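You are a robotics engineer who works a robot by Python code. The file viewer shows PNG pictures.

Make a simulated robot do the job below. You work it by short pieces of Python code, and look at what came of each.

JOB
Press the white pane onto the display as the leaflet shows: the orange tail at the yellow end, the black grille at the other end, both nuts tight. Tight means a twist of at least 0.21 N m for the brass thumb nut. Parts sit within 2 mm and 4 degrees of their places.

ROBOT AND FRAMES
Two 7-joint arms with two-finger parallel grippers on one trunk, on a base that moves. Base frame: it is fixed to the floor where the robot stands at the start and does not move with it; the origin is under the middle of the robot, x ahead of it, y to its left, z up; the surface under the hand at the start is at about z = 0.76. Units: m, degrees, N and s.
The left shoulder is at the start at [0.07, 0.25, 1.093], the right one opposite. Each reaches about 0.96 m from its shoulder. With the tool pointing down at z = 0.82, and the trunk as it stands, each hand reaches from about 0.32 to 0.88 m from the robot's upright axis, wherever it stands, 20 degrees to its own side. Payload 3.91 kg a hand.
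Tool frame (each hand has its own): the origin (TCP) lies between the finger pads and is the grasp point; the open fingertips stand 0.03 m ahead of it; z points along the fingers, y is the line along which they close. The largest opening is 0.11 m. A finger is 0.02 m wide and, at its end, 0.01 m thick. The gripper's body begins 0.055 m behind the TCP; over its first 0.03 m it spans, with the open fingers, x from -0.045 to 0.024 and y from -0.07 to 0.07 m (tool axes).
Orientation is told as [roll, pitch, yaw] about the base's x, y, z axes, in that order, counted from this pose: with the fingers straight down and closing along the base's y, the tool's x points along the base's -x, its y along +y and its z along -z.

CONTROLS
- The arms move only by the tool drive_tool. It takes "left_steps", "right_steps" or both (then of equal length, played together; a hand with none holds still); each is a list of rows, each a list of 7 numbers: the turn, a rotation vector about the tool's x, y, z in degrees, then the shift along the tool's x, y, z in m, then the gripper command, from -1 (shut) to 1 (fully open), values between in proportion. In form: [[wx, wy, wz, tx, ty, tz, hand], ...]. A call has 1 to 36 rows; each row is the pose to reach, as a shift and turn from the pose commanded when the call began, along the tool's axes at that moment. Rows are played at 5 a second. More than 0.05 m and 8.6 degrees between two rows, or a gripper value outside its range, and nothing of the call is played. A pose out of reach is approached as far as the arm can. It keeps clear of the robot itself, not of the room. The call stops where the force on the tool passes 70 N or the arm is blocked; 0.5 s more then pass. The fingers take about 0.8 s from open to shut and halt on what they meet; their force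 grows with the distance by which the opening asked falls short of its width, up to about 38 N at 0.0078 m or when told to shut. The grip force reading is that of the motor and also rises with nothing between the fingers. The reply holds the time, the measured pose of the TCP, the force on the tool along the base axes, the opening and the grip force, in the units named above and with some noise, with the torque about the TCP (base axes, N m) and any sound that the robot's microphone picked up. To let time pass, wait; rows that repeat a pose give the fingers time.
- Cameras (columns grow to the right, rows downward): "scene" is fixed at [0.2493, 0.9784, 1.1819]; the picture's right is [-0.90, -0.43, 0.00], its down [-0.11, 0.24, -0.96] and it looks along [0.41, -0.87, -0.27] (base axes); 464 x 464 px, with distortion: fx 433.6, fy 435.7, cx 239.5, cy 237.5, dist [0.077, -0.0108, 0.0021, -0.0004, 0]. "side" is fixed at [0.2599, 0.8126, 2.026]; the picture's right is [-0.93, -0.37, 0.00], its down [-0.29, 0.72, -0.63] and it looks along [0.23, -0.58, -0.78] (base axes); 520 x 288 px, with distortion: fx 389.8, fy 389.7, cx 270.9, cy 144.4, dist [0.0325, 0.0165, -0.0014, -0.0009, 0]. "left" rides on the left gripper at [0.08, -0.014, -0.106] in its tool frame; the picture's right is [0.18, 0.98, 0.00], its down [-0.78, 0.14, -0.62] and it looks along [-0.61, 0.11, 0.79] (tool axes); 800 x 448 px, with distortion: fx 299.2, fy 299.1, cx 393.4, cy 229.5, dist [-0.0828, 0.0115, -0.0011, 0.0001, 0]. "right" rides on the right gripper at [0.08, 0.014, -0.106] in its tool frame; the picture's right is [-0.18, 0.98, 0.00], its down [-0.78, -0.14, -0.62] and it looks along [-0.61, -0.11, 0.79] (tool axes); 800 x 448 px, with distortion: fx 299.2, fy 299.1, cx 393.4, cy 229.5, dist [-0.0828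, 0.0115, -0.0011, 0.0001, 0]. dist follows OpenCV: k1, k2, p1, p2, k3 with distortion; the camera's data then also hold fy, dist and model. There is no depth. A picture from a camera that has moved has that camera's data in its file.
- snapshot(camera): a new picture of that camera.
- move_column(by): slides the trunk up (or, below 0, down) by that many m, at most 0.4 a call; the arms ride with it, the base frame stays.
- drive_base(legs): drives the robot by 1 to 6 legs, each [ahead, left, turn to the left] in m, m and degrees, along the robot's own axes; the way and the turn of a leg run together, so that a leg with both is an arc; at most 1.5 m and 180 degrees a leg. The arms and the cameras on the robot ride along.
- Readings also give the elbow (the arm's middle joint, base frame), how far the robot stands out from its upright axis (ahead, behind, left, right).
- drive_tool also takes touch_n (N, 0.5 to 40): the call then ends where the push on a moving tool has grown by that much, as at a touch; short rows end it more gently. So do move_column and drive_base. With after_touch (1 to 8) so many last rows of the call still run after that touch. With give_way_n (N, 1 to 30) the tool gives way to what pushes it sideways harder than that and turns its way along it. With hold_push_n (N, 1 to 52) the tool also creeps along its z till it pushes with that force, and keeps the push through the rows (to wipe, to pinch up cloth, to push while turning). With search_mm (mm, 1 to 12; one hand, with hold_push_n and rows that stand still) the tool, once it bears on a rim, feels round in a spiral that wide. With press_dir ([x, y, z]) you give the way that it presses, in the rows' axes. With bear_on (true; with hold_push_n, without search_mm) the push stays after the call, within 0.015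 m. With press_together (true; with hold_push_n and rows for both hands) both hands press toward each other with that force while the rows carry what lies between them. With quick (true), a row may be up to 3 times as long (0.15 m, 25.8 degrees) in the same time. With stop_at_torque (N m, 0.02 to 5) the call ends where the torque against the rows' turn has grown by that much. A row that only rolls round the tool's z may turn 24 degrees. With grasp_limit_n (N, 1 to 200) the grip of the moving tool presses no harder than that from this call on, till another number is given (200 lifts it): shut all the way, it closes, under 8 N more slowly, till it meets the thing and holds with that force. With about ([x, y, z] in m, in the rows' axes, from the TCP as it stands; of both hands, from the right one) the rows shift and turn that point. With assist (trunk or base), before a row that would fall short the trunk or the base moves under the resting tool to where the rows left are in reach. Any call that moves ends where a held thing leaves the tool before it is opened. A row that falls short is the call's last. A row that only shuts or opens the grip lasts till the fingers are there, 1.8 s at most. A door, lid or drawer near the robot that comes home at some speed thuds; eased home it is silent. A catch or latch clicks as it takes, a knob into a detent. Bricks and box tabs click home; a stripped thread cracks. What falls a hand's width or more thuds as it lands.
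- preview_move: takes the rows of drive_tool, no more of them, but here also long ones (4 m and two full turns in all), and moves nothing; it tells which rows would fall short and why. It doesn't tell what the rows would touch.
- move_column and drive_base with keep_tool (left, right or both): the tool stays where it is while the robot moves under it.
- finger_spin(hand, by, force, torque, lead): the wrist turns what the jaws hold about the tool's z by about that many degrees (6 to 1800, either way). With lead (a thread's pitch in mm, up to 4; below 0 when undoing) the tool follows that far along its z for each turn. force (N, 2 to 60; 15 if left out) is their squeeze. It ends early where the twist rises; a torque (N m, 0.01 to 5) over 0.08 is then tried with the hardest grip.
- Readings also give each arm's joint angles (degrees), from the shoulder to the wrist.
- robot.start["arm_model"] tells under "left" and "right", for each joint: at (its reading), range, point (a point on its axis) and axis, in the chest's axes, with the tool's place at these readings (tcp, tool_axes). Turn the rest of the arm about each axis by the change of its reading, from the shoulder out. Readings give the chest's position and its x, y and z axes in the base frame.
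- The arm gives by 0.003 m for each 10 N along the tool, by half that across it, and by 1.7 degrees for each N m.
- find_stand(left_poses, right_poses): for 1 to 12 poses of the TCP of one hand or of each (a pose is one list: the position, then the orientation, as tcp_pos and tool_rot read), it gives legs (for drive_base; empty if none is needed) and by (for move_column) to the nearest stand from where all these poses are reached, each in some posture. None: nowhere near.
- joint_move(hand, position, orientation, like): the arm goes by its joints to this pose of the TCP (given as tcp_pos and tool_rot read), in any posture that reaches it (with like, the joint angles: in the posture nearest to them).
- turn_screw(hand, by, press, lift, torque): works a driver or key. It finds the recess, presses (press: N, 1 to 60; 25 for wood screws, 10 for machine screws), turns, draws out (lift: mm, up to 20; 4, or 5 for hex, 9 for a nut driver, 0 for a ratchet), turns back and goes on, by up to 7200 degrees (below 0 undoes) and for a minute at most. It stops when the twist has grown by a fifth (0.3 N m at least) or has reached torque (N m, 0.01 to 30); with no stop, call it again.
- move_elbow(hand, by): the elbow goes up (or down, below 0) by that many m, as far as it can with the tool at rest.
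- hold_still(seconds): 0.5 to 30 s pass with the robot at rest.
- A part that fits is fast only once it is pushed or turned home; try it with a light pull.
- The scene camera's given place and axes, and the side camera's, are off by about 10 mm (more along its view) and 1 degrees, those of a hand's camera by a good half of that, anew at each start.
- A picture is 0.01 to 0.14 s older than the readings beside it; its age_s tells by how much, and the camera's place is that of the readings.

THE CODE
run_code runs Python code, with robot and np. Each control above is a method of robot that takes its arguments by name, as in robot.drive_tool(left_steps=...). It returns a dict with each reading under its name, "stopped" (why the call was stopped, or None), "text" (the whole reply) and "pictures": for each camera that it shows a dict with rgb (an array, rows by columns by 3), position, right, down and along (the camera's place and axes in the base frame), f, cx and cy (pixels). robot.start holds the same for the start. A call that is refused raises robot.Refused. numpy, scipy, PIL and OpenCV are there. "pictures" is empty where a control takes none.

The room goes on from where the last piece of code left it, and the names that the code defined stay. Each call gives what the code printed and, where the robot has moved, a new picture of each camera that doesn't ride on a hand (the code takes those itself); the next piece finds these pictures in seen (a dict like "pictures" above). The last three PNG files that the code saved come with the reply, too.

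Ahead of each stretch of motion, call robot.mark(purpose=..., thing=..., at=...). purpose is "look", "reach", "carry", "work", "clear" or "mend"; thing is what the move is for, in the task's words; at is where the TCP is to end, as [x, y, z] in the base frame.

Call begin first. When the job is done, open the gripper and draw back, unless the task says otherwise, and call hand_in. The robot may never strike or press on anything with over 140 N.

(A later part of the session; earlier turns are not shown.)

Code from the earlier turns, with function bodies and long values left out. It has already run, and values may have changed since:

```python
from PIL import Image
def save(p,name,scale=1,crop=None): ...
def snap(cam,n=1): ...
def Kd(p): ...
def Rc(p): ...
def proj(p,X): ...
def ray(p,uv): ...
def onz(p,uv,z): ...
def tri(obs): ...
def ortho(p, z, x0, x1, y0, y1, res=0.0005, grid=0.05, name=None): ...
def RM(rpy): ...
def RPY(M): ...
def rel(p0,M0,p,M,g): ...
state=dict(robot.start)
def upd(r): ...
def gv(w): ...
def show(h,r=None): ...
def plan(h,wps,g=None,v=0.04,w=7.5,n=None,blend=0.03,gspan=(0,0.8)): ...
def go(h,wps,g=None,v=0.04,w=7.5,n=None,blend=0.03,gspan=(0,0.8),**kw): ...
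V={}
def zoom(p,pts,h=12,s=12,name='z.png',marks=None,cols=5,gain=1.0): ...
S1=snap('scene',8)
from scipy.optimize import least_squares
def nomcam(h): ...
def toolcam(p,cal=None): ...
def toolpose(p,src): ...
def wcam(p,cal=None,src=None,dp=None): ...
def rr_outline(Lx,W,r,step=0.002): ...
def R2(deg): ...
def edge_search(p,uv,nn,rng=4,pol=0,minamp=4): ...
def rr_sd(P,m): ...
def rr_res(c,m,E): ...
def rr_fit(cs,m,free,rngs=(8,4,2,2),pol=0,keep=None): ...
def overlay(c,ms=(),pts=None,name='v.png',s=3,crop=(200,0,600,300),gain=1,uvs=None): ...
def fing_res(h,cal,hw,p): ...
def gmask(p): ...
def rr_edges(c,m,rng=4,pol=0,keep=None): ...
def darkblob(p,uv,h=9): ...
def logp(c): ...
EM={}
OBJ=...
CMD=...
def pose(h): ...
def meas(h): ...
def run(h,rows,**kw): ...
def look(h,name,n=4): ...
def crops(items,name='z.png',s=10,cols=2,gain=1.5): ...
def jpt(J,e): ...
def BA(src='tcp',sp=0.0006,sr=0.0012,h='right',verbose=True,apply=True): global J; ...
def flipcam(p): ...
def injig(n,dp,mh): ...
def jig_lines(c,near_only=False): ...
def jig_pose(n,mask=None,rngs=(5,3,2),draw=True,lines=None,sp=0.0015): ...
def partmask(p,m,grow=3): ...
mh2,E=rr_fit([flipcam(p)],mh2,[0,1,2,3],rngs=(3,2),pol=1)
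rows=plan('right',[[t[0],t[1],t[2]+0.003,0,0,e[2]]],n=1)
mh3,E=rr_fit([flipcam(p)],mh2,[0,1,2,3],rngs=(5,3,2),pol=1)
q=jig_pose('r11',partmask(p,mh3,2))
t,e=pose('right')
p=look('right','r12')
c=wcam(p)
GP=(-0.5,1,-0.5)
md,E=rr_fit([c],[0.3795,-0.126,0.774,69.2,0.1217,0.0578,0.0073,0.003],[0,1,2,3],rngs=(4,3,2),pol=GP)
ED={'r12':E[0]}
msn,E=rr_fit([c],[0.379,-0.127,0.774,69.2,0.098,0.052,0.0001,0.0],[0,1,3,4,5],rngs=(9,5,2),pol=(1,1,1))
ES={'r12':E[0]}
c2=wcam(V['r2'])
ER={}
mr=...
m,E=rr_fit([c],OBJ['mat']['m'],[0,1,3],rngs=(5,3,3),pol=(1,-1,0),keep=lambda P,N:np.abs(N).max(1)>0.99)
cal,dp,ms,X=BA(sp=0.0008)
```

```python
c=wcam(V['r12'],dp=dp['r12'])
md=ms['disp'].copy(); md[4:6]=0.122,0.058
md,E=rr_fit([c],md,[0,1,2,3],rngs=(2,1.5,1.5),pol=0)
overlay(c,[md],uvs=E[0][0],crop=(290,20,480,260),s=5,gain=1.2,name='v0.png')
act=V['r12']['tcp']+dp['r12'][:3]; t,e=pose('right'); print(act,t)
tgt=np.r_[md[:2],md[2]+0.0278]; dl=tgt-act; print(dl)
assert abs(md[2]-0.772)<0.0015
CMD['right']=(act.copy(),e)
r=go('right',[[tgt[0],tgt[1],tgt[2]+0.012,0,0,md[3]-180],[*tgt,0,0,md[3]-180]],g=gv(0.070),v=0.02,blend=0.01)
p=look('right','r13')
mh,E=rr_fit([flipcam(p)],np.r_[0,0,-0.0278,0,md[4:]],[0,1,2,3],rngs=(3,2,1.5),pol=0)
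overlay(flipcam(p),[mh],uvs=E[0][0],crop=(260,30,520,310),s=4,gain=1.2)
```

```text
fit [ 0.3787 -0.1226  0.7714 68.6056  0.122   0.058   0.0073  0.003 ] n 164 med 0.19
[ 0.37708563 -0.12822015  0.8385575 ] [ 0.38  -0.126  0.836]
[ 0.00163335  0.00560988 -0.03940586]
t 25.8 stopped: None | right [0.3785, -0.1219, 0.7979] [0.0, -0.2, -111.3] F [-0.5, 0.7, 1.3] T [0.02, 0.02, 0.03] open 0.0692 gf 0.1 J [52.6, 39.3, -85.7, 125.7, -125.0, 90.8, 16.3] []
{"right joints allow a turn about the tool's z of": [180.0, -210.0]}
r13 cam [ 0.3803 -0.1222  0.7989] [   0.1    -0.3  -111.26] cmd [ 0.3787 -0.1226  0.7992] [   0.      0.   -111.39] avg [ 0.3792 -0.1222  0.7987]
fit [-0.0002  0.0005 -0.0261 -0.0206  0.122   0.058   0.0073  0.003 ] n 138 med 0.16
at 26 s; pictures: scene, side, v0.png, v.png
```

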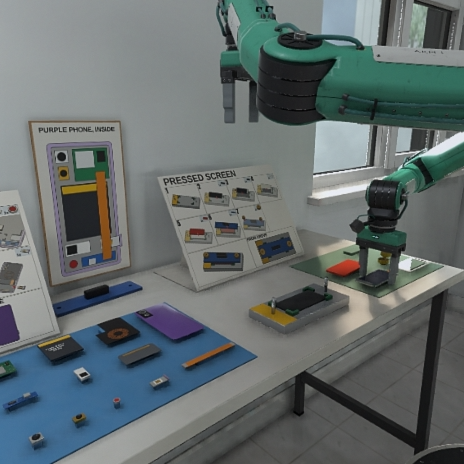

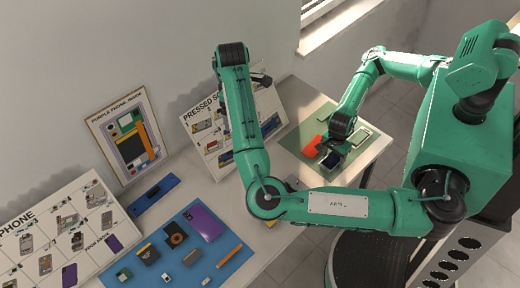

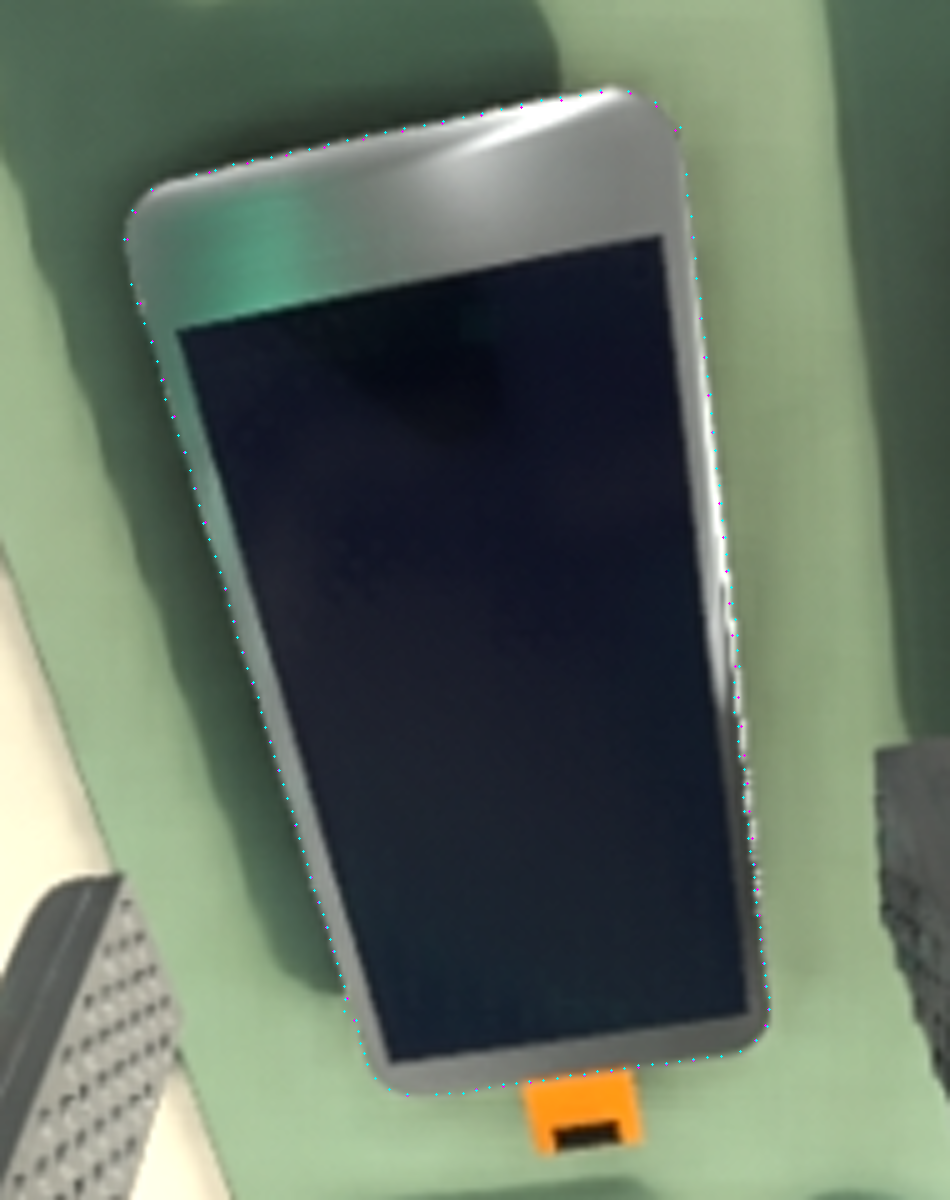

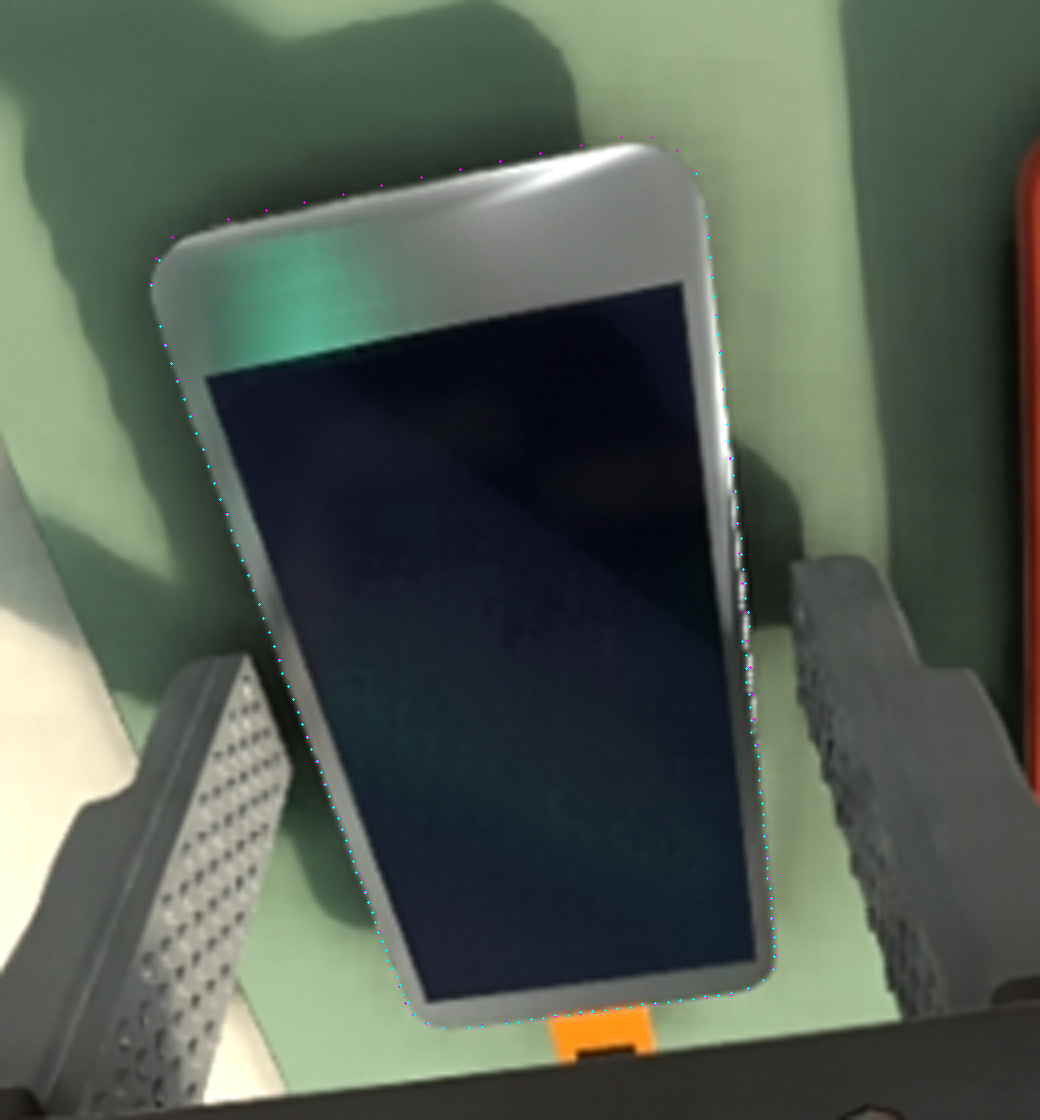

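```python
mh,E=rr_fit([flipcam(p)],np.r_[-0.001,0.0005,-0.027,0,md[4:]],[0,1,2,3],rngs=(3,2,1.5),pol=0)
sc,E2=rr_fit([flipcam(p)],np.r_[mh[0]-0.003,mh[1],mh[2],mh[3],0.101,0.054,0.0001,0],[0,1,3,4,5],rngs=(6,3,2),pol=(1,1,1))
sc12,E2=rr_fit([c],np.r_[md[0]-0.001,md[1]-0.003,md[2],md[3],0.101,0.054,0.0001,0],[0,1,3,4,5],rngs=(6,3,2),pol=(1,1,1))
print((sc[:2]-mh[:2]),(sc12[:2]-md[:2])@R2(md[3]))
p0,e0=pose('right');M0=RM(e0)
rows=plan('right',[[p0[0],p0[1],0.835,0,0,e0[2]],[0.42,-0.04,0.872,0,0,-55],[0.5047,0.1226,0.866,0,0,67.3]],blend=0.02,w=8.2)
print(len(rows),robot.preview_move(right_steps=rows))
```

```text
fit [-0.0013  0.0006 -0.0267 -0.0008  0.122   0.058   0.0073  0.003 ] n 163 med 0.31
fit [-0.0046 -0.0008 -0.0267  0.4285  0.1009  0.0547  0.0001  0.    ] n 166 med 0.17
fit [ 0.3786 -0.1264  0.7714 68.999   0.1013  0.0543  0.0001  0.    ] n 167 med 0.15
[-0.00330118 -0.00134866] [-0.00359167 -0.00124241]
25 {'stopped': None, 'text': 'every row is in reach', 'every row is in reach': '', 'pictures': {}}
at 26 s; pictures: scene, side
```

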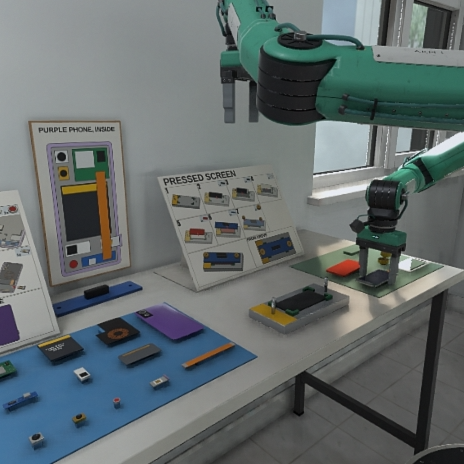

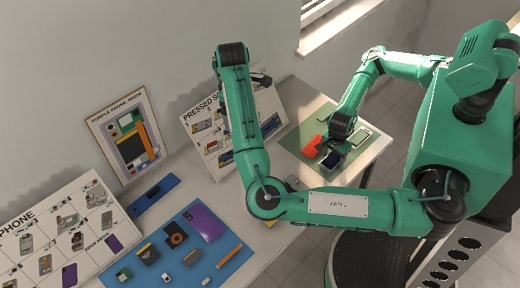

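```python
r=run('right',[[0,0,0,-0.001,-0.0004,-0.0006,gv(0.064)],[0,0,0,-0.001,-0.0004,-0.0006,-1]],grasp_limit_n=14)
p=look('right','r14')
mh,E=rr_fit([flipcam(p)],np.r_[-0.0005,0.0002,-0.0275,0,md[4:]],[0,1,2,3],rngs=(2.5,2,1.5,1.5),pol=0)
mh_,E=rr_fit([flipcam(p)],mh,[0,1,2,3,4],rngs=(2,1.5,1.5),pol=0)
overlay(flipcam(p),[mh],uvs=E[0][0],crop=(260,30,520,310),s=4,gain=1.2)
```

```text
t 27.6 stopped: None | right [0.3785, -0.123, 0.7991] [-0.1, 0.0, -111.4] F [-0.6, -1.0, 0.9] T [-0.03, -0.04, 0.0] open 0.0571 gf 11.2 J [52.6, 39.7, -85.5, 126.0, -124.9, 90.6, 16.2] []
{"right joints allow a turn about the tool's z of": [180.0, -210.0]}
r14 cam [ 0.3802 -0.1227  0.7993] [   0.03   -0.01 -111.33] cmd [ 0.378  -0.1234  0.7998] [   0.      0.   -111.39] avg [ 0.3789 -0.123   0.7994]
fit [-0.0001  0.0002 -0.0278  0.0301  0.122   0.058   0.0073  0.003 ] n 123 med 0.19
fit [ 0.0003  0.0002 -0.0272  0.045   0.1212  0.058   0.0073  0.003 ] n 124 med 0.14
at 28 s; pictures: scene, side, v.png
```

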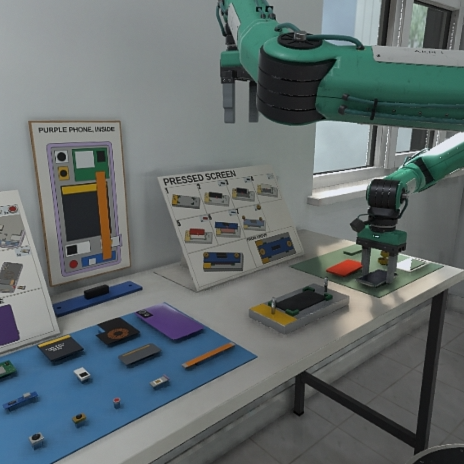

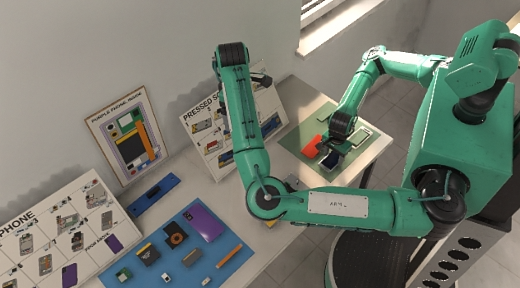

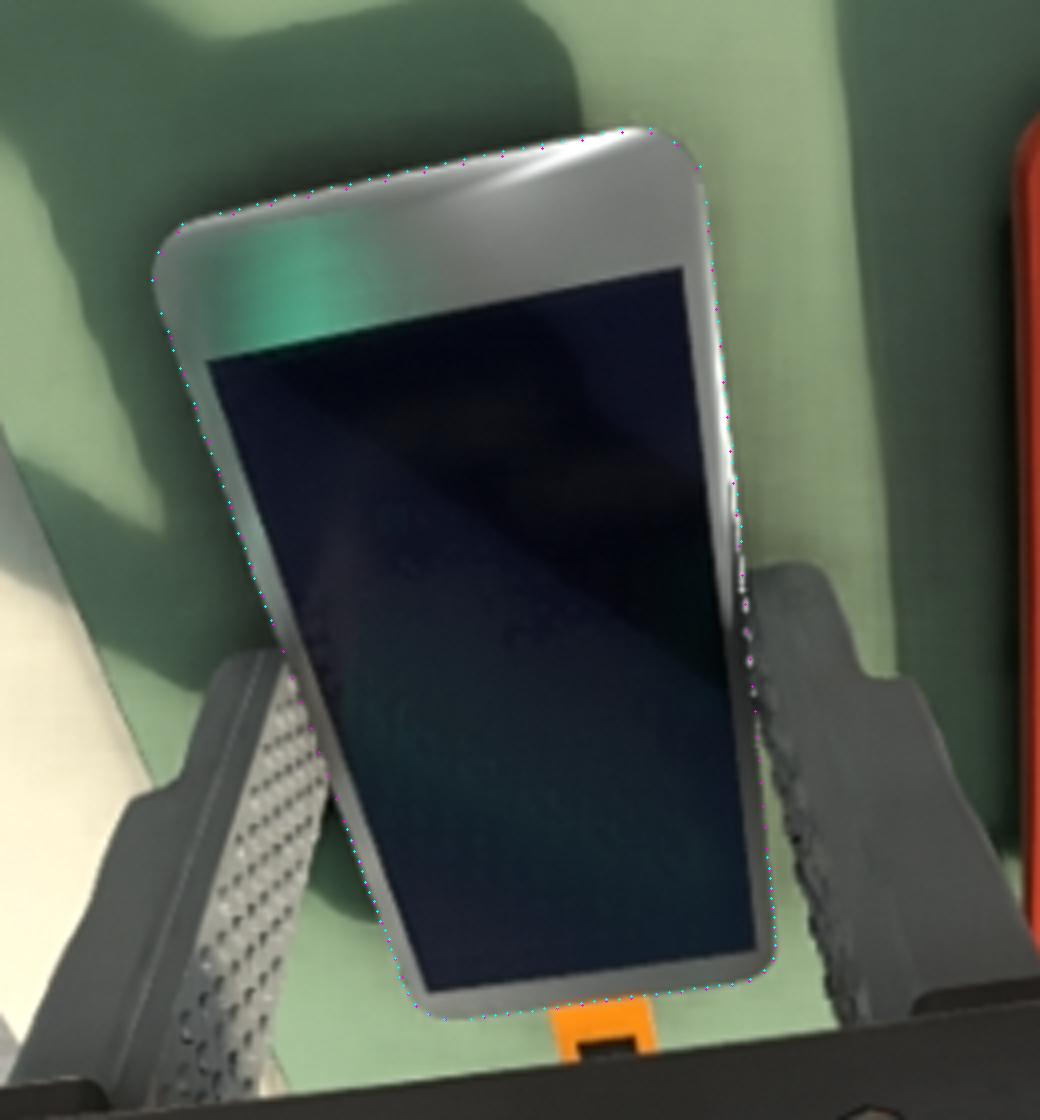

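```python
robot.mark(purpose='carry',thing='display',at=[0.505,0.123,0.812])
p0,e0=pose('right')
r=go('right',[[p0[0],p0[1],0.835,0,0,e0[2]],[0.42,-0.04,0.872,0,0,-55],[0.500,0.113,0.868,0,0,60],[0.5047,0.1226,0.852,0,0,67.25]],blend=0.02,w=8.0)
p=look('right','r15')
mh2,E=rr_fit([flipcam(p)],mh,[0,1,2,3],rngs=(2,1.5,1.5),pol=0)
q=jig_pose('r15',partmask(p,mh2,2),rngs=(7,4,2)); d,da=injig('r15',q,mh2)
```

```text
t 28.9 stopped: stopped in row 4 (right hand): the held thing left the tool; the commanded pose is now the measured one | right [0.3922, -0.0943, 0.8458] [0.2, -0.2, -93.5] F [-0.7, -0.9, 0.7] T [-0.01, 0.03, -0.04] open 0.0451 gf 0.1 J [59.3, 35.0, -84.8, 126.1, -118.1, 94.4, 2.4] []
CMD reset [ 0.3928 -0.0946  0.8461]
{"right joints allow a turn about the tool's z of": [180.0, -180.0], 'stopped in row 4 (right hand)': 'the held thing left the tool; the commanded pose is now the measured one'}
r15 cam [ 0.3933 -0.0954  0.8462] [  0.07  -0.27 -93.53] cmd [ 0.3928 -0.0946  0.8461] [  0.15  -0.24 -93.49] avg [ 0.3927 -0.0948  0.846 ]
fit [-0.0002  0.0009 -0.0291 -0.6421  0.122   0.058   0.0073  0.003 ] n 26 med 0.57
Traceback (most recent call last):
  File "code31", line 7, in <module>
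    q=jig_pose('r15',partmask(p,mh2,2),rngs=(7,4,2)); d,da=injig('r15',q,mh2)
  File "code21", line 34, in jig_pose
    s=least_squares(f,dp,x_scale=1e-3); dp=s.x
  File "code21", line 33, in f
    return np.r_[r/0.3*np.sqrt(15/len(r)),x[:3]/sp,x[3:]/0.002]
                               ~~^~~~~~~
ZeroDivisionError: division by zero
at 29 s; pictures: scene, side
```

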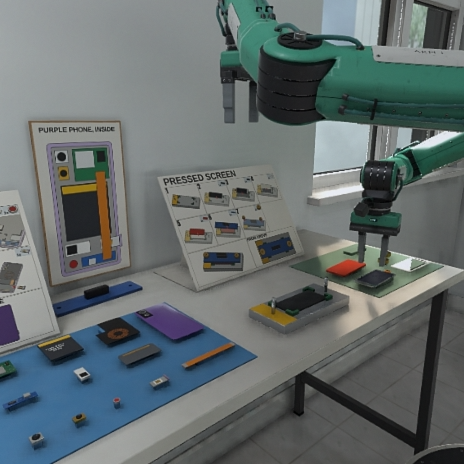

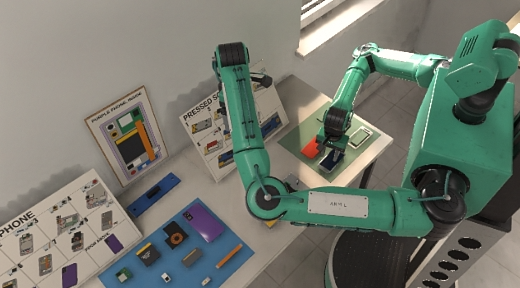

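```python
print(r['text'])
save(V['r15'],'r.png',2)
S3=snap('scene',8)
a=Image.fromarray(S3['rgb'].astype(np.uint8)).crop((335,245,425,305)).resize((900,600),Image.LANCZOS); b=Image.fromarray(S1['rgb'].astype(np.uint8)).crop((335,245,425,305)).resize((900,600),Image.LANCZOS)
Image.fromarray(np.hstack([b,a])).save('s.png')
```

```text
clock: 28.9
left_tcp_pos: [0.6532, 0.1174, 1.1881]
left_tool_rot: [0.1, 0.1, 0.1]
left_force: [1.0, -0.2, -0.4]
left_wrist_torque: [0.03, -0.02, -0.01]
left_opening: 0.11
left_grip_force: 0.2
left_joint angles: [93.7, 22.1, -66.2, 78.2, 88.0, -115.3, 56.4]
left_elbow: [0.4458, 0.3851, 1.2246]
right_tcp_pos: [0.3922, -0.0943, 0.8458]
right_tool_rot: [0.2, -0.2, -93.5]
right_force: [-0.7, -0.9, 0.7]
right_wrist_torque: [-0.01, 0.03, -0.04]
right_opening: 0.0451
right_grip_force: 0.1
right_joint angles: [59.3, 35.0, -84.8, 126.1, -118.1, 94.4, 2.4]
right_elbow: [0.3603, -0.4623, 1.0205]
right joints allow a turn about the tool's z of: [180.0, -180.0]
trunk travel left (down, up): [-0.627, 0.313]
robot x, y, heading: [-0.0036, 0.0033, -0.0]
stands out: [0.71, 0.29, 0.469, 0.534]
chest position: [0.0048, 0.0001, 1.1914]
chest axes: [[1.0, -0.0001, -0.0041], [0.0001, 1.0, 0.0002], [0.0041, -0.0002, 1.0]]
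stopped in row 4 (right hand): the held thing left the tool; the commanded pose is now the measured one
at 31 s; pictures: r.png, s.png
```

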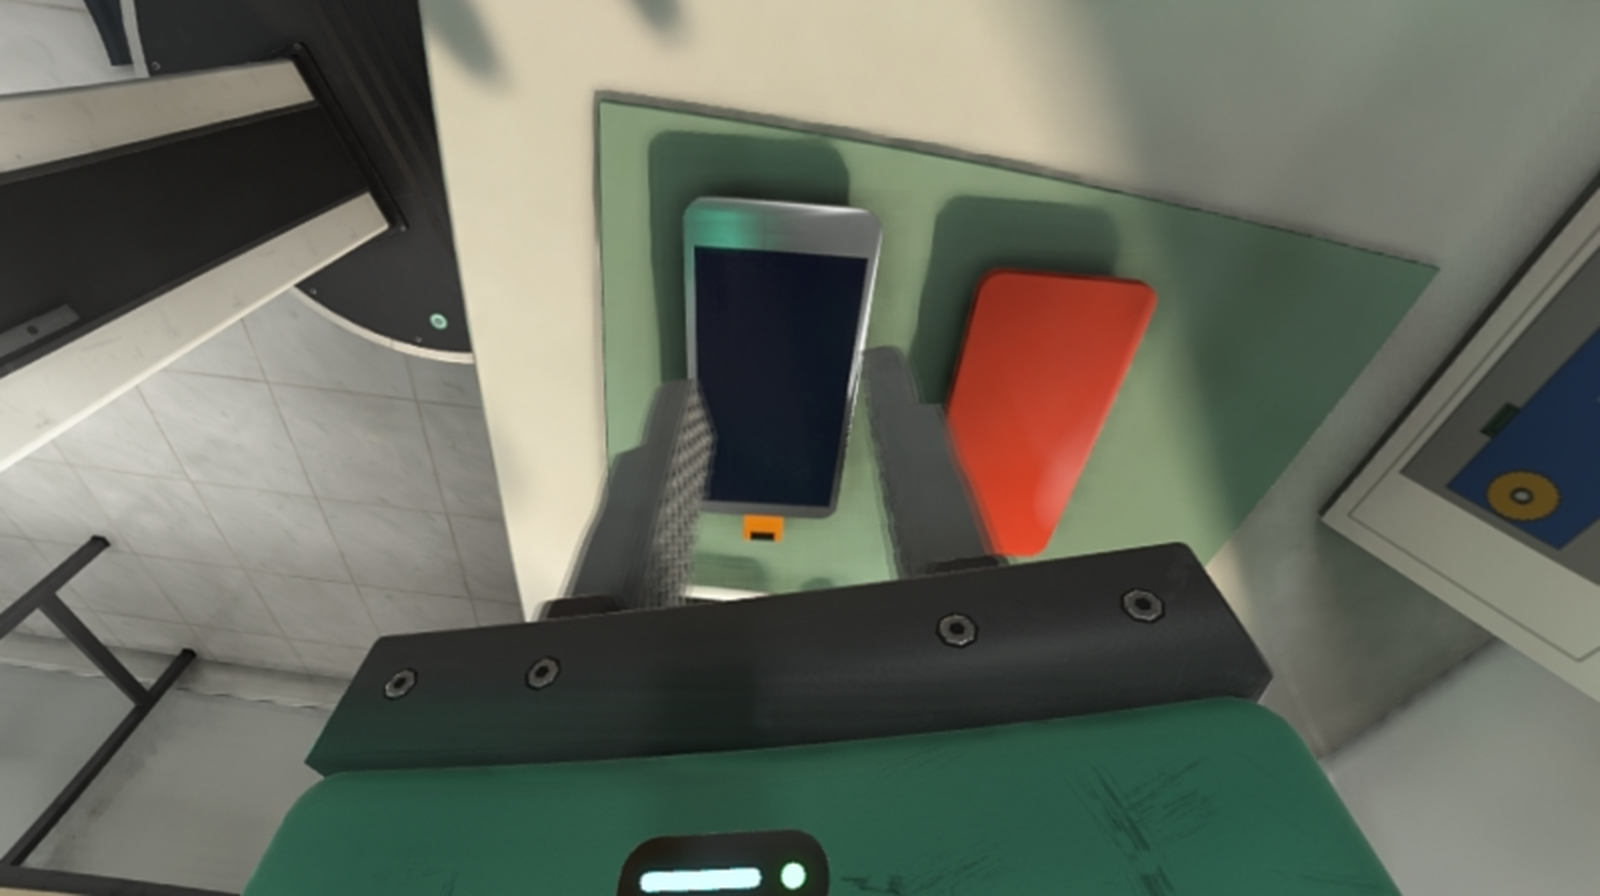

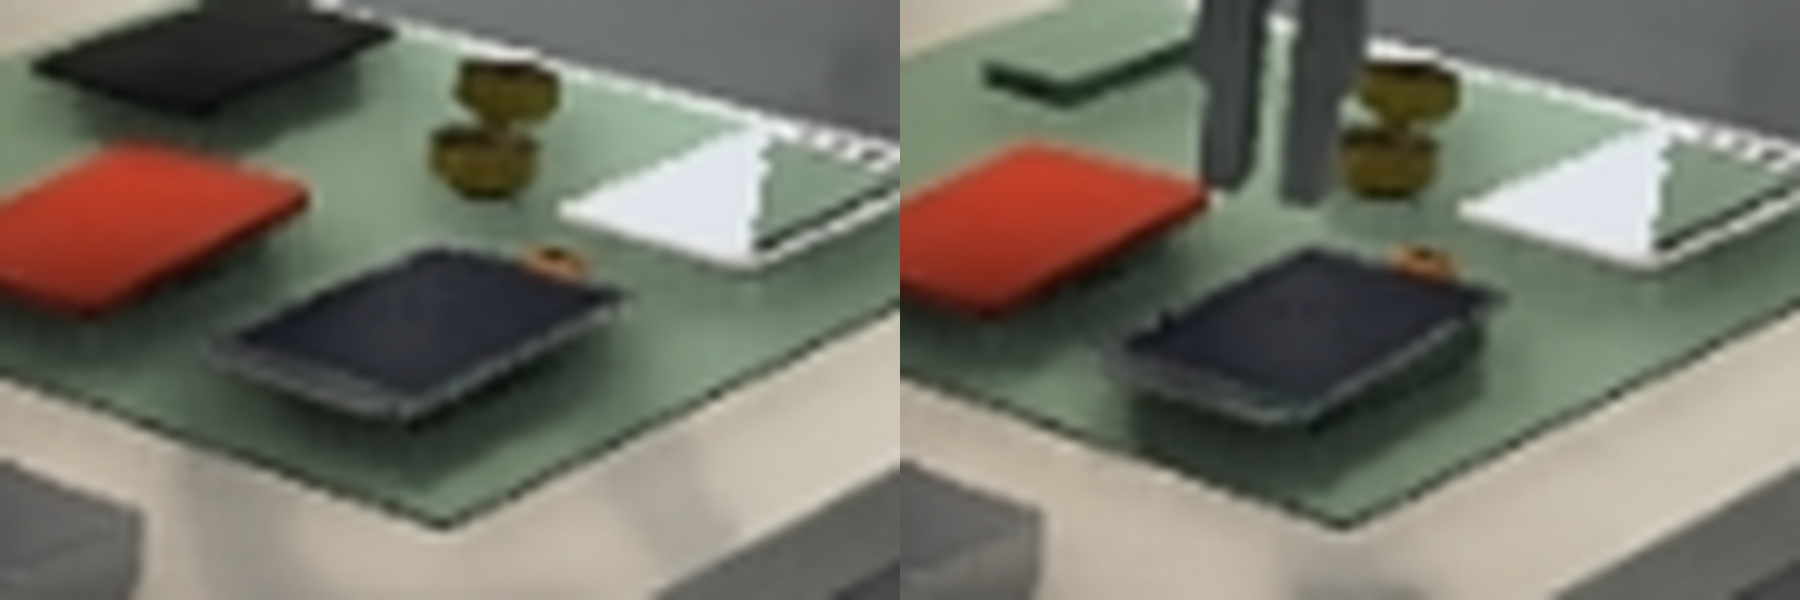

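```python
state['right_opening']=0.0
p=look('right','r16'); 
# pose of this view from mat and red pad
def view_fix(n,objs=(('red',(-1,1,0)),('mat',(1,-1,0))),rngs=(6,3,2)):
    p=V[n]; x=np.zeros(6)
    for rng in rngs:
        c=wcam(p,dp=x); Es={k:rr_edges(c,OBJ[k]['m'],rng,pol) for k,pol in objs}
        def f(x):
            c=wcam(p,dp=x); out=[x[:3]/0.001,x[3:]/0.002]
            for k,E in Es.items():
                if len(E[0])<3: continue
                r=rr_res(c,OBJ[k]['m'],E); r=np.sign(r)*0.4*np.sqrt(np.log1p((r/0.4)**2)); out.append(r/0.3*np.sqrt(10/len(r)))
            return np.concatenate(out)
        s=least_squares(f,x,x_scale=1e-3); x=s.x
    print('view',n,round(s.cost,1),(x[:3]*1000).round(2),np.degrees(x[3:]).round(2),(p['tcp']+x[:3]).round(4)); return x
x=view_fix('r16',objs=(('red',(-1,1,0)),)); c=wcam(p,dp=x)
cn=onz(c,[(347,122.5),(433.5,129),(415,253.5)],0.7715); print(cn)
ang=np.degrees(np.arctan2(*(cn[1]-cn[2])[1::-1])); ce=(cn[0]+cn[2])[:2]/2+R2(ang)@[0.0035,0]; print(ang,ce)
md2,E=rr_fit([c],np.r_[ce,0.7716,ang,md[4:]],[0,1,3],rngs=(2.5,2,1.5),pol=0)
overlay(c,[md2],uvs=E[0][0],crop=(260,30,620,310),s=4,gain=1.2)
crops([(V['r14'],(305,180,355,235)),(V['r14'],(430,160,480,215)),(V['r16'],(365,165,415,220))],cols=3,s=11,gain=1.4)
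```

```text
r16 cam [ 0.3929 -0.0957  0.8462] [  0.09  -0.36 -93.57] cmd [ 0.3928 -0.0946  0.8461] [  0.15  -0.24 -93.49] avg [ 0.3926 -0.0949  0.846 ]
view r16 3.2 [-0.81  0.02  0.72] [-0.01 -0.02 -0.01] [ 0.3918 -0.0948  0.8467]
[[ 0.37249624 -0.06478593  0.7715    ]
 [ 0.42169812 -0.0812958   0.7715    ]
 [ 0.3904318  -0.17799232  0.7715    ]]
72.08165319731715 [ 0.38254084 -0.11805889]
fit [ 0.3824 -0.1176  0.7716 71.5542  0.122   0.058   0.0073  0.003 ] n 82 med 0.15
at 31 s; pictures: v.png, z.png
```

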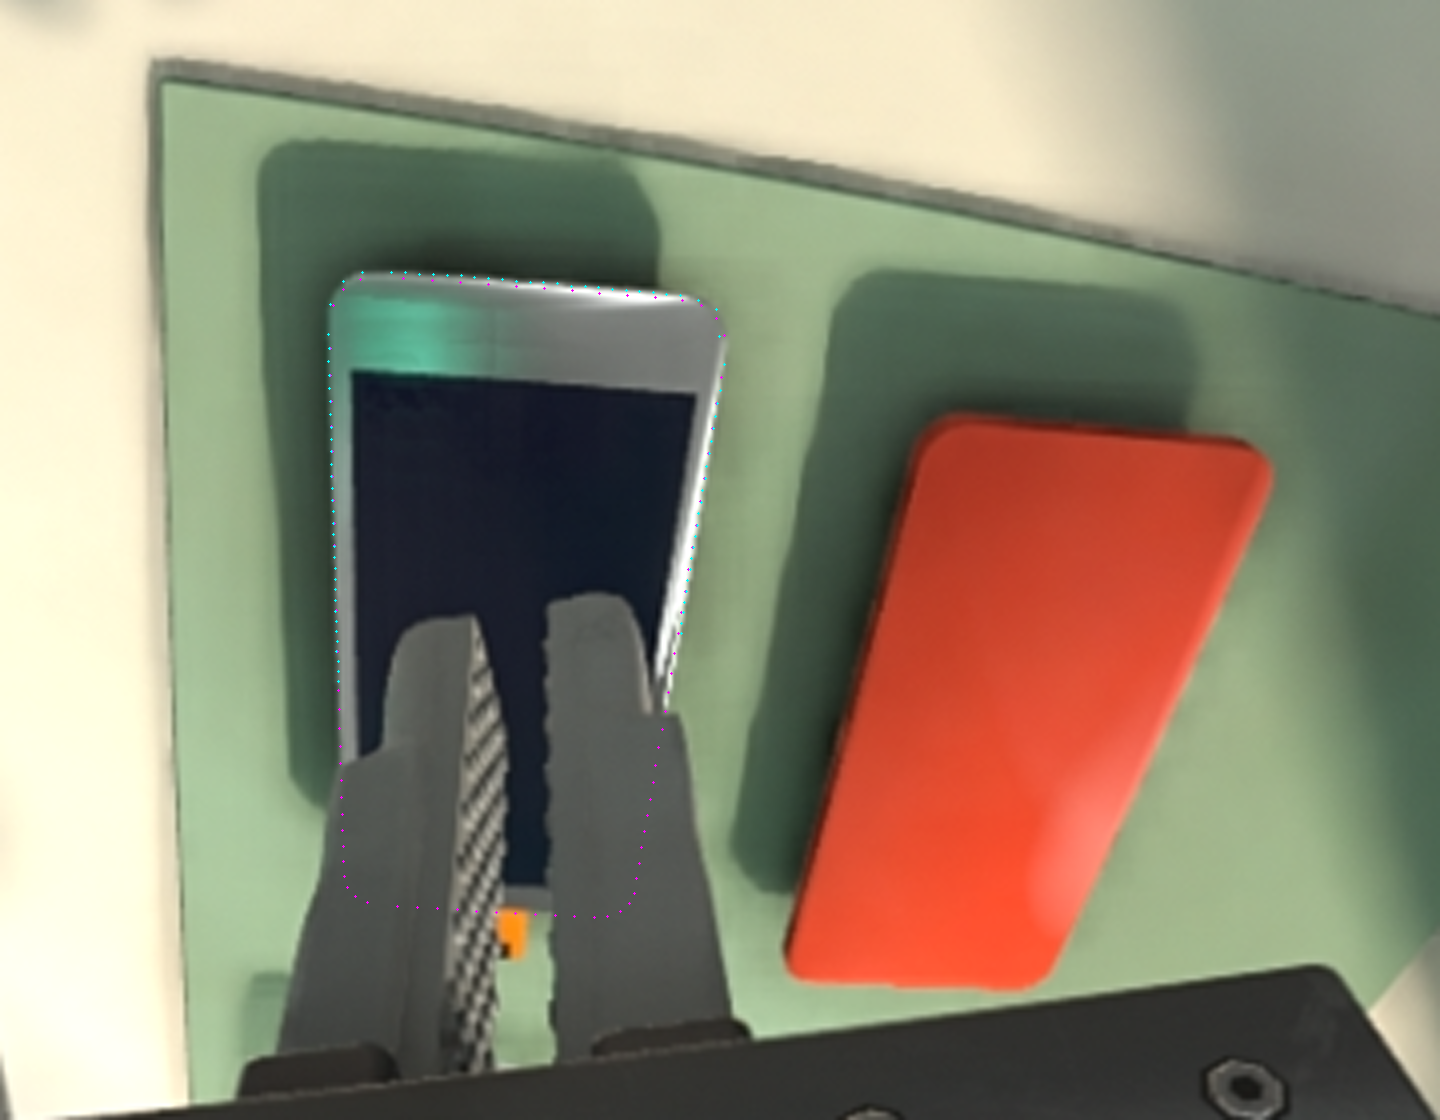

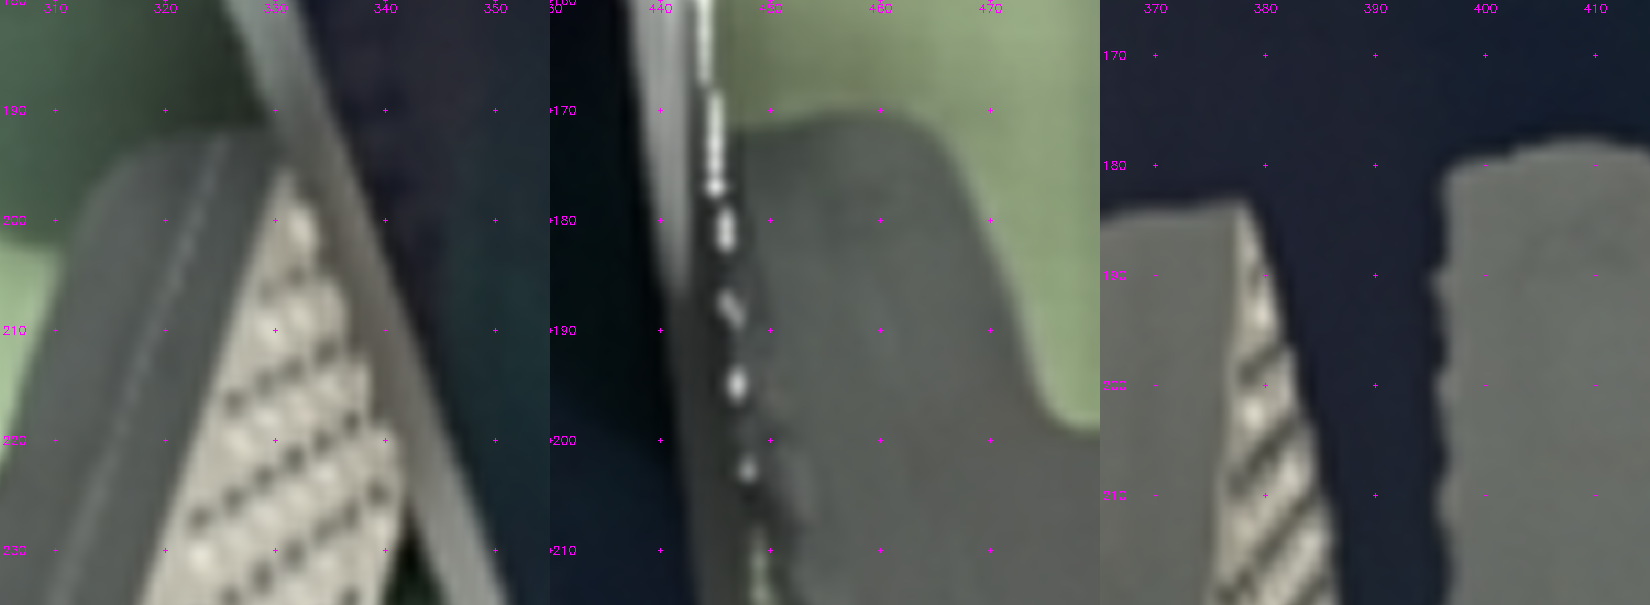

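```python
act=p['tcp']+x[:3]; CMD['right']=(act.copy(),np.array([0.12,-0.28,-93.52]))
tgt=np.r_[md2[:2],md2[2]+0.0252]; yw=md2[3]-180
robot.mark(purpose='mend',thing='display',at=[float(v) for v in tgt])
rows=plan('right',[[tgt[0],tgt[1],0.822,0,0,yw]],g=gv(0.074),n=5)
for r_ in rows: r_[6]=gv(0.074)
r=run('right',rows)
assert state['right_opening']>0.07
r=go('right',[[*tgt,0,0,yw]],v=0.02)
p=look('right','r17')
mh,E=rr_fit([flipcam(p)],np.r_[0,0,-0.0252,0,md[4:]],[0,1,2,3],rngs=(4,3,2,1.5),pol=0)
overlay(flipcam(p),[mh],uvs=E[0][0],crop=(260,30,520,310),s=4,gain=1.2)
```

```text
t 32.8 stopped: None | right [0.3821, -0.1169, 0.8207] [0.0, -0.1, -108.4] F [-1.0, 0.2, 0.1] T [0.03, 0.01, -0.06] open 0.0745 gf 0.2 J [54.6, 38.8, -84.2, 127.0, -122.3, 92.8, 14.3] []
{"right joints allow a turn about the tool's z of": [170.0, -200.0]}
t 34.0 stopped: None | right [0.3817, -0.1174, 0.7952] [0.1, 0.0, -108.3] F [0.0, -0.7, -0.1] T [-0.01, 0.02, -0.01] open 0.0745 gf 0.0 J [52.7, 38.7, -85.8, 124.7, -125.0, 90.4, 13.1] []
{"right joints allow a turn about the tool's z of": [180.0, -210.0]}
r17 cam [ 0.3846 -0.1187  0.7948] [   0.06   -0.15 -108.26] cmd [ 0.3824 -0.1176  0.7968] [   0.      0.   -108.45] avg [ 0.3829 -0.1179  0.7956]
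fit [-0.0007  0.0002 -0.0313 -0.0464  0.122   0.058   0.0073  0.003 ] n 157 med 0.34
at 34 s; pictures: scene, side, v.png
```

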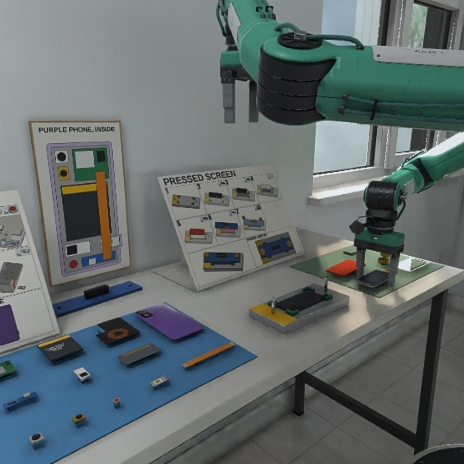

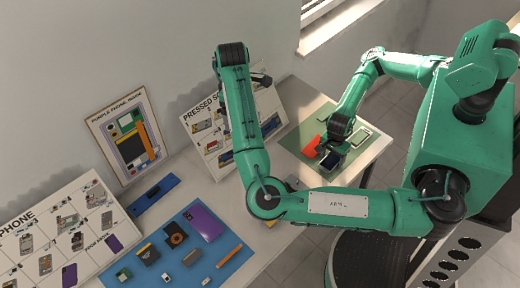

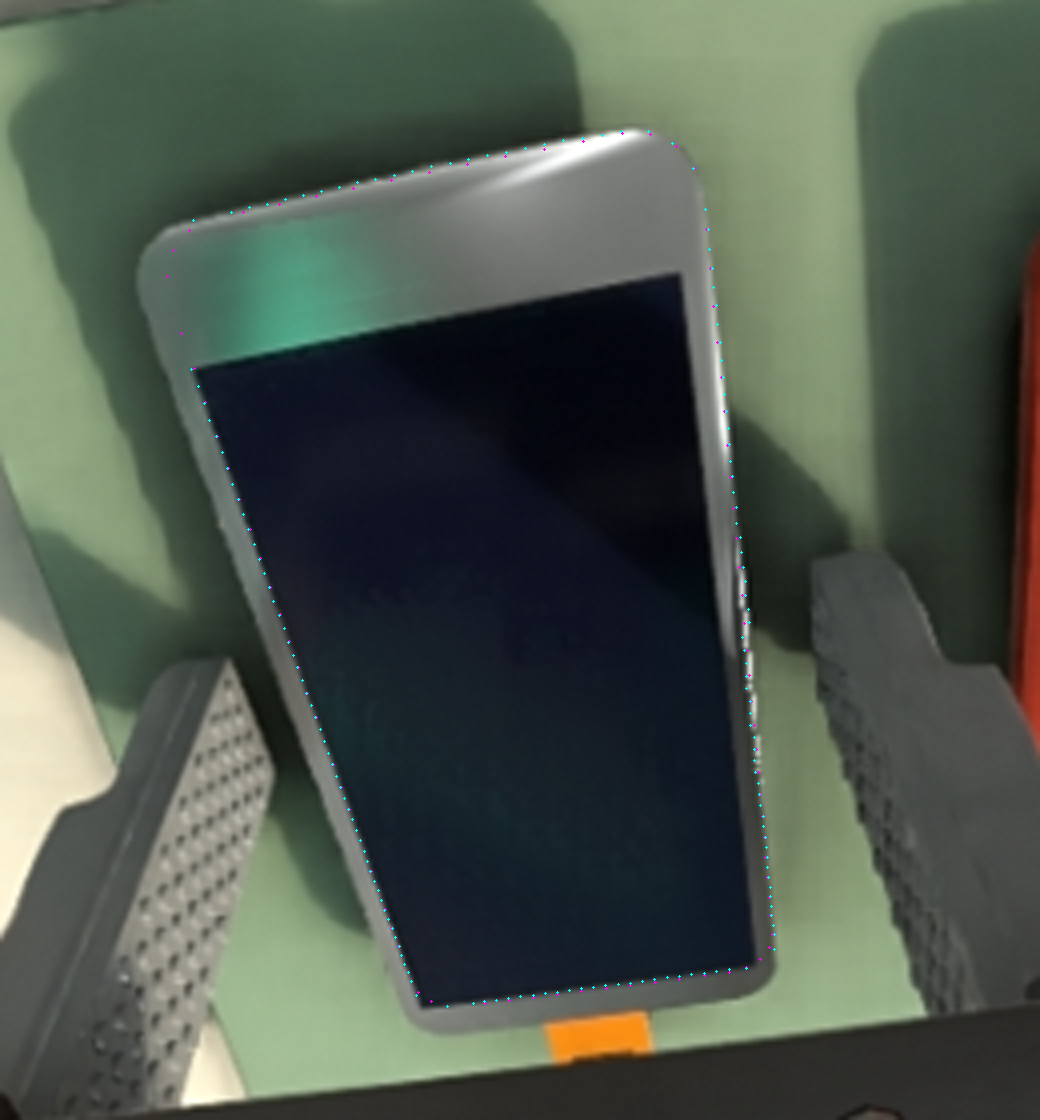

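```python
def sat(c):
    q=dict(c); q['rgb']=np.minimum(c['rgb'],85); return q
m14,_=rr_fit([flipcam(V['r14'])],np.r_[-0.0001,0.0002,-0.0278,0,0.1218,0.0579,0.0073,0.0025],[0,1,2,3],rngs=(1.5,1.5),pol=0)
s14,_=rr_fit([sat(flipcam(V['r14']))],np.r_[m14[0]-0.0035,m14[1],m14[2],m14[3],0.101,0.052,0.0001,0],[0,1,3,4,5],rngs=(4,2,2),pol=(1,1,1))
print(s14[:4]-m14[:4]); SOFF=s14[0]-m14[0]
def disp_fit(c,m0):
    s0=s14.copy(); s0[:4]=m0[:4]; s0[:2]+=R2(m0[3])@[SOFF,0]
    s,E=rr_fit([sat(c)],s0,[0,1,2,3],rngs=(6,3,2),pol=(1,1,1)); m=m14.copy(); m[:4]=s[:4]; m[:2]-=R2(s[3])@[SOFF,0]; print('display',m[:4].round(4)); return m
mh=disp_fit(flipcam(p),np.r_[0,0,-0.0245,0])
assert abs(mh[1])<0.002 and -0.026<mh[2]<-0.022
dz=min(0,-0.0247-mh[2])
r=run('right',[[0,0,0,mh[0],-mh[1]+0.0002,dz,gv(0.064)],[0,0,0,mh[0],-mh[1]+0.0002,dz,-1]],grasp_limit_n=14)
p=look('right','r18'); mh=disp_fit(flipcam(p),np.r_[0,0,-0.0245,0])
robot.mark(purpose='carry',thing='display',at=[0.505,0.123,0.812])
t,e=pose('right')
r=go('right',[[t[0],t[1],t[2]+0.012,0,0,e[2]]],v=0.006)
p=look('right','r19'); mh=disp_fit(flipcam(p),mh)
overlay(flipcam(p),[mh],crop=(260,30,520,310),s=4,gain=1.2)
```

```text
fit [ 0.0001  0.0002 -0.0275  0.0275  0.1218  0.0579  0.0073  0.0025] n 123 med 0.2
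fit [-0.0033  0.0002 -0.0275  0.2261  0.1009  0.0518  0.0001  0.    ] n 148 med 0.11
[-0.00342363 -0.0000058   0.          0.19862979]
fit [-0.0029  0.0007 -0.0238  0.1755  0.1009  0.0518  0.0001  0.    ] n 166 med 0.09
display [ 0.0005  0.0007 -0.0238  0.1755]
t 36.0 stopped: None | right [0.3817, -0.1165, 0.7961] [-0.2, 0.4, -108.4] F [0.1, 0.5, 0.6] T [0.0, 0.03, 0.03] open 0.0575 gf 11.0 J [52.6, 38.7, -85.6, 124.9, -125.0, 90.3, 13.2] []
{"right joints allow a turn about the tool's z of": [180.0, -210.0]}
r18 cam [ 0.3824 -0.1179  0.7965] [  -0.18    0.17 -108.32] cmd [ 0.3821 -0.1169  0.7977] [   0.      0.   -108.45] avg [ 0.3821 -0.1171  0.7968]
fit [-0.0036  0.0002 -0.0245  0.1227  0.1009  0.0518  0.0001  0.    ] n 149 med 0.12
display [-0.0002  0.0002 -0.0245  0.1227]
t 37.2 stopped: None | right [0.3824, -0.1173, 0.8082] [-0.3, 0.4, -108.4] F [-0.2, 0.3, -0.5] T [0.02, -0.04, 0.01] open 0.0575 gf 11.3 J [53.4, 38.9, -84.8, 126.0, -123.6, 91.4, 13.6] []
{"right joints allow a turn about the tool's z of": [180.0, -210.0]}
r19 cam [ 0.3825 -0.1173  0.8086] [  -0.22    0.3  -108.35] cmd [ 0.3821 -0.1169  0.8097] [   0.      0.   -108.45] avg [ 0.3824 -0.1172  0.8088]
fit [-0.0036  0.0002 -0.0245  0.1353  0.1009  0.0518  0.0001  0.    ] n 149 med 0.13
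display [-0.0002  0.0002 -0.0245  0.1353]
at 37 s; pictures: scene, side, v.png
```

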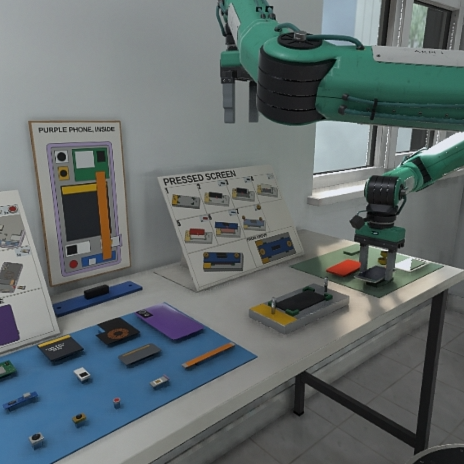

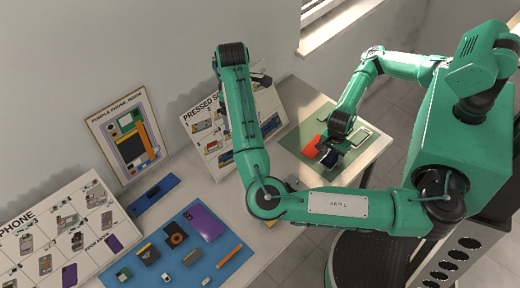

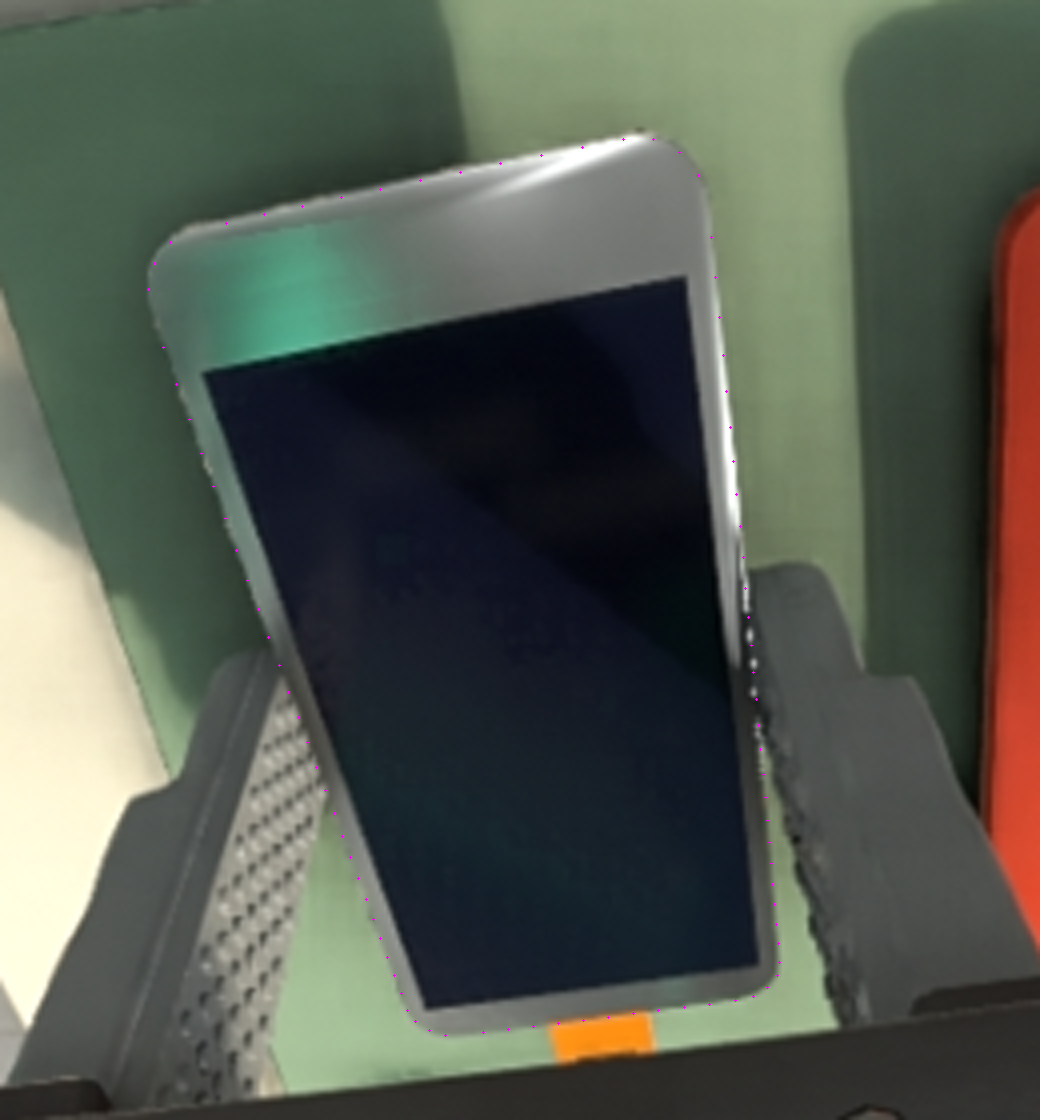

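```python
p0,e0=pose('right')
r=go('right',[[p0[0],p0[1],0.838,0,0,e0[2]+10],[0.42,-0.04,0.870,0,0,-50],[0.500,0.113,0.866,0,0,60],[0.5047,0.1226,0.850,0,0,67.25]],blend=0.02,w=7.5,v=0.02)
p=look('right','r20')
if not r['stopped']:
    mh=disp_fit(flipcam(p),mh); mh[3]-=0.15
    q=jig_pose('r20',partmask(p,mh,2),rngs=(7,4,2)); d,da=injig('r20',q,mh)
save(p,'r.png',2)
```

```text
t 43.4 stopped: None | right [0.5053, 0.1228, 0.8489] [-0.2, 0.0, 67.1] F [-0.5, 0.4, -0.5] T [0.04, 0.0, 0.0] open 0.0575 gf 11.3 J [77.2, 1.6, -97.5, 86.6, -102.8, 81.7, -160.2] []
{"right joints allow a turn about the tool's z of": [350.0, -10.0]}
r20 cam [0.5061 0.122  0.8494] [-0.23  0.05 67.12] cmd [0.5047 0.1226 0.85  ] [ 0.    0.   67.25] avg [0.5054 0.1225 0.8494]
fit [-0.0035  0.0003 -0.0246 -0.1017  0.1009  0.0518  0.0001  0.    ] n 144 med 0.16
display [-0.0001  0.0003 -0.0246 -0.1017]
jig_pose r20 28 cost 3.6 [-1.32 -1.9  -0.09] [-0.04  0.03  0.07] tcp [0.504  0.1206 0.8493]
part - nest: world [-0.31 -2.06 47.45] uv [-2.02 -0.51] ang -0.29 tool [-0.13  0.06 67.23]
at 43 s; pictures: scene, side, v.png, r.png
```

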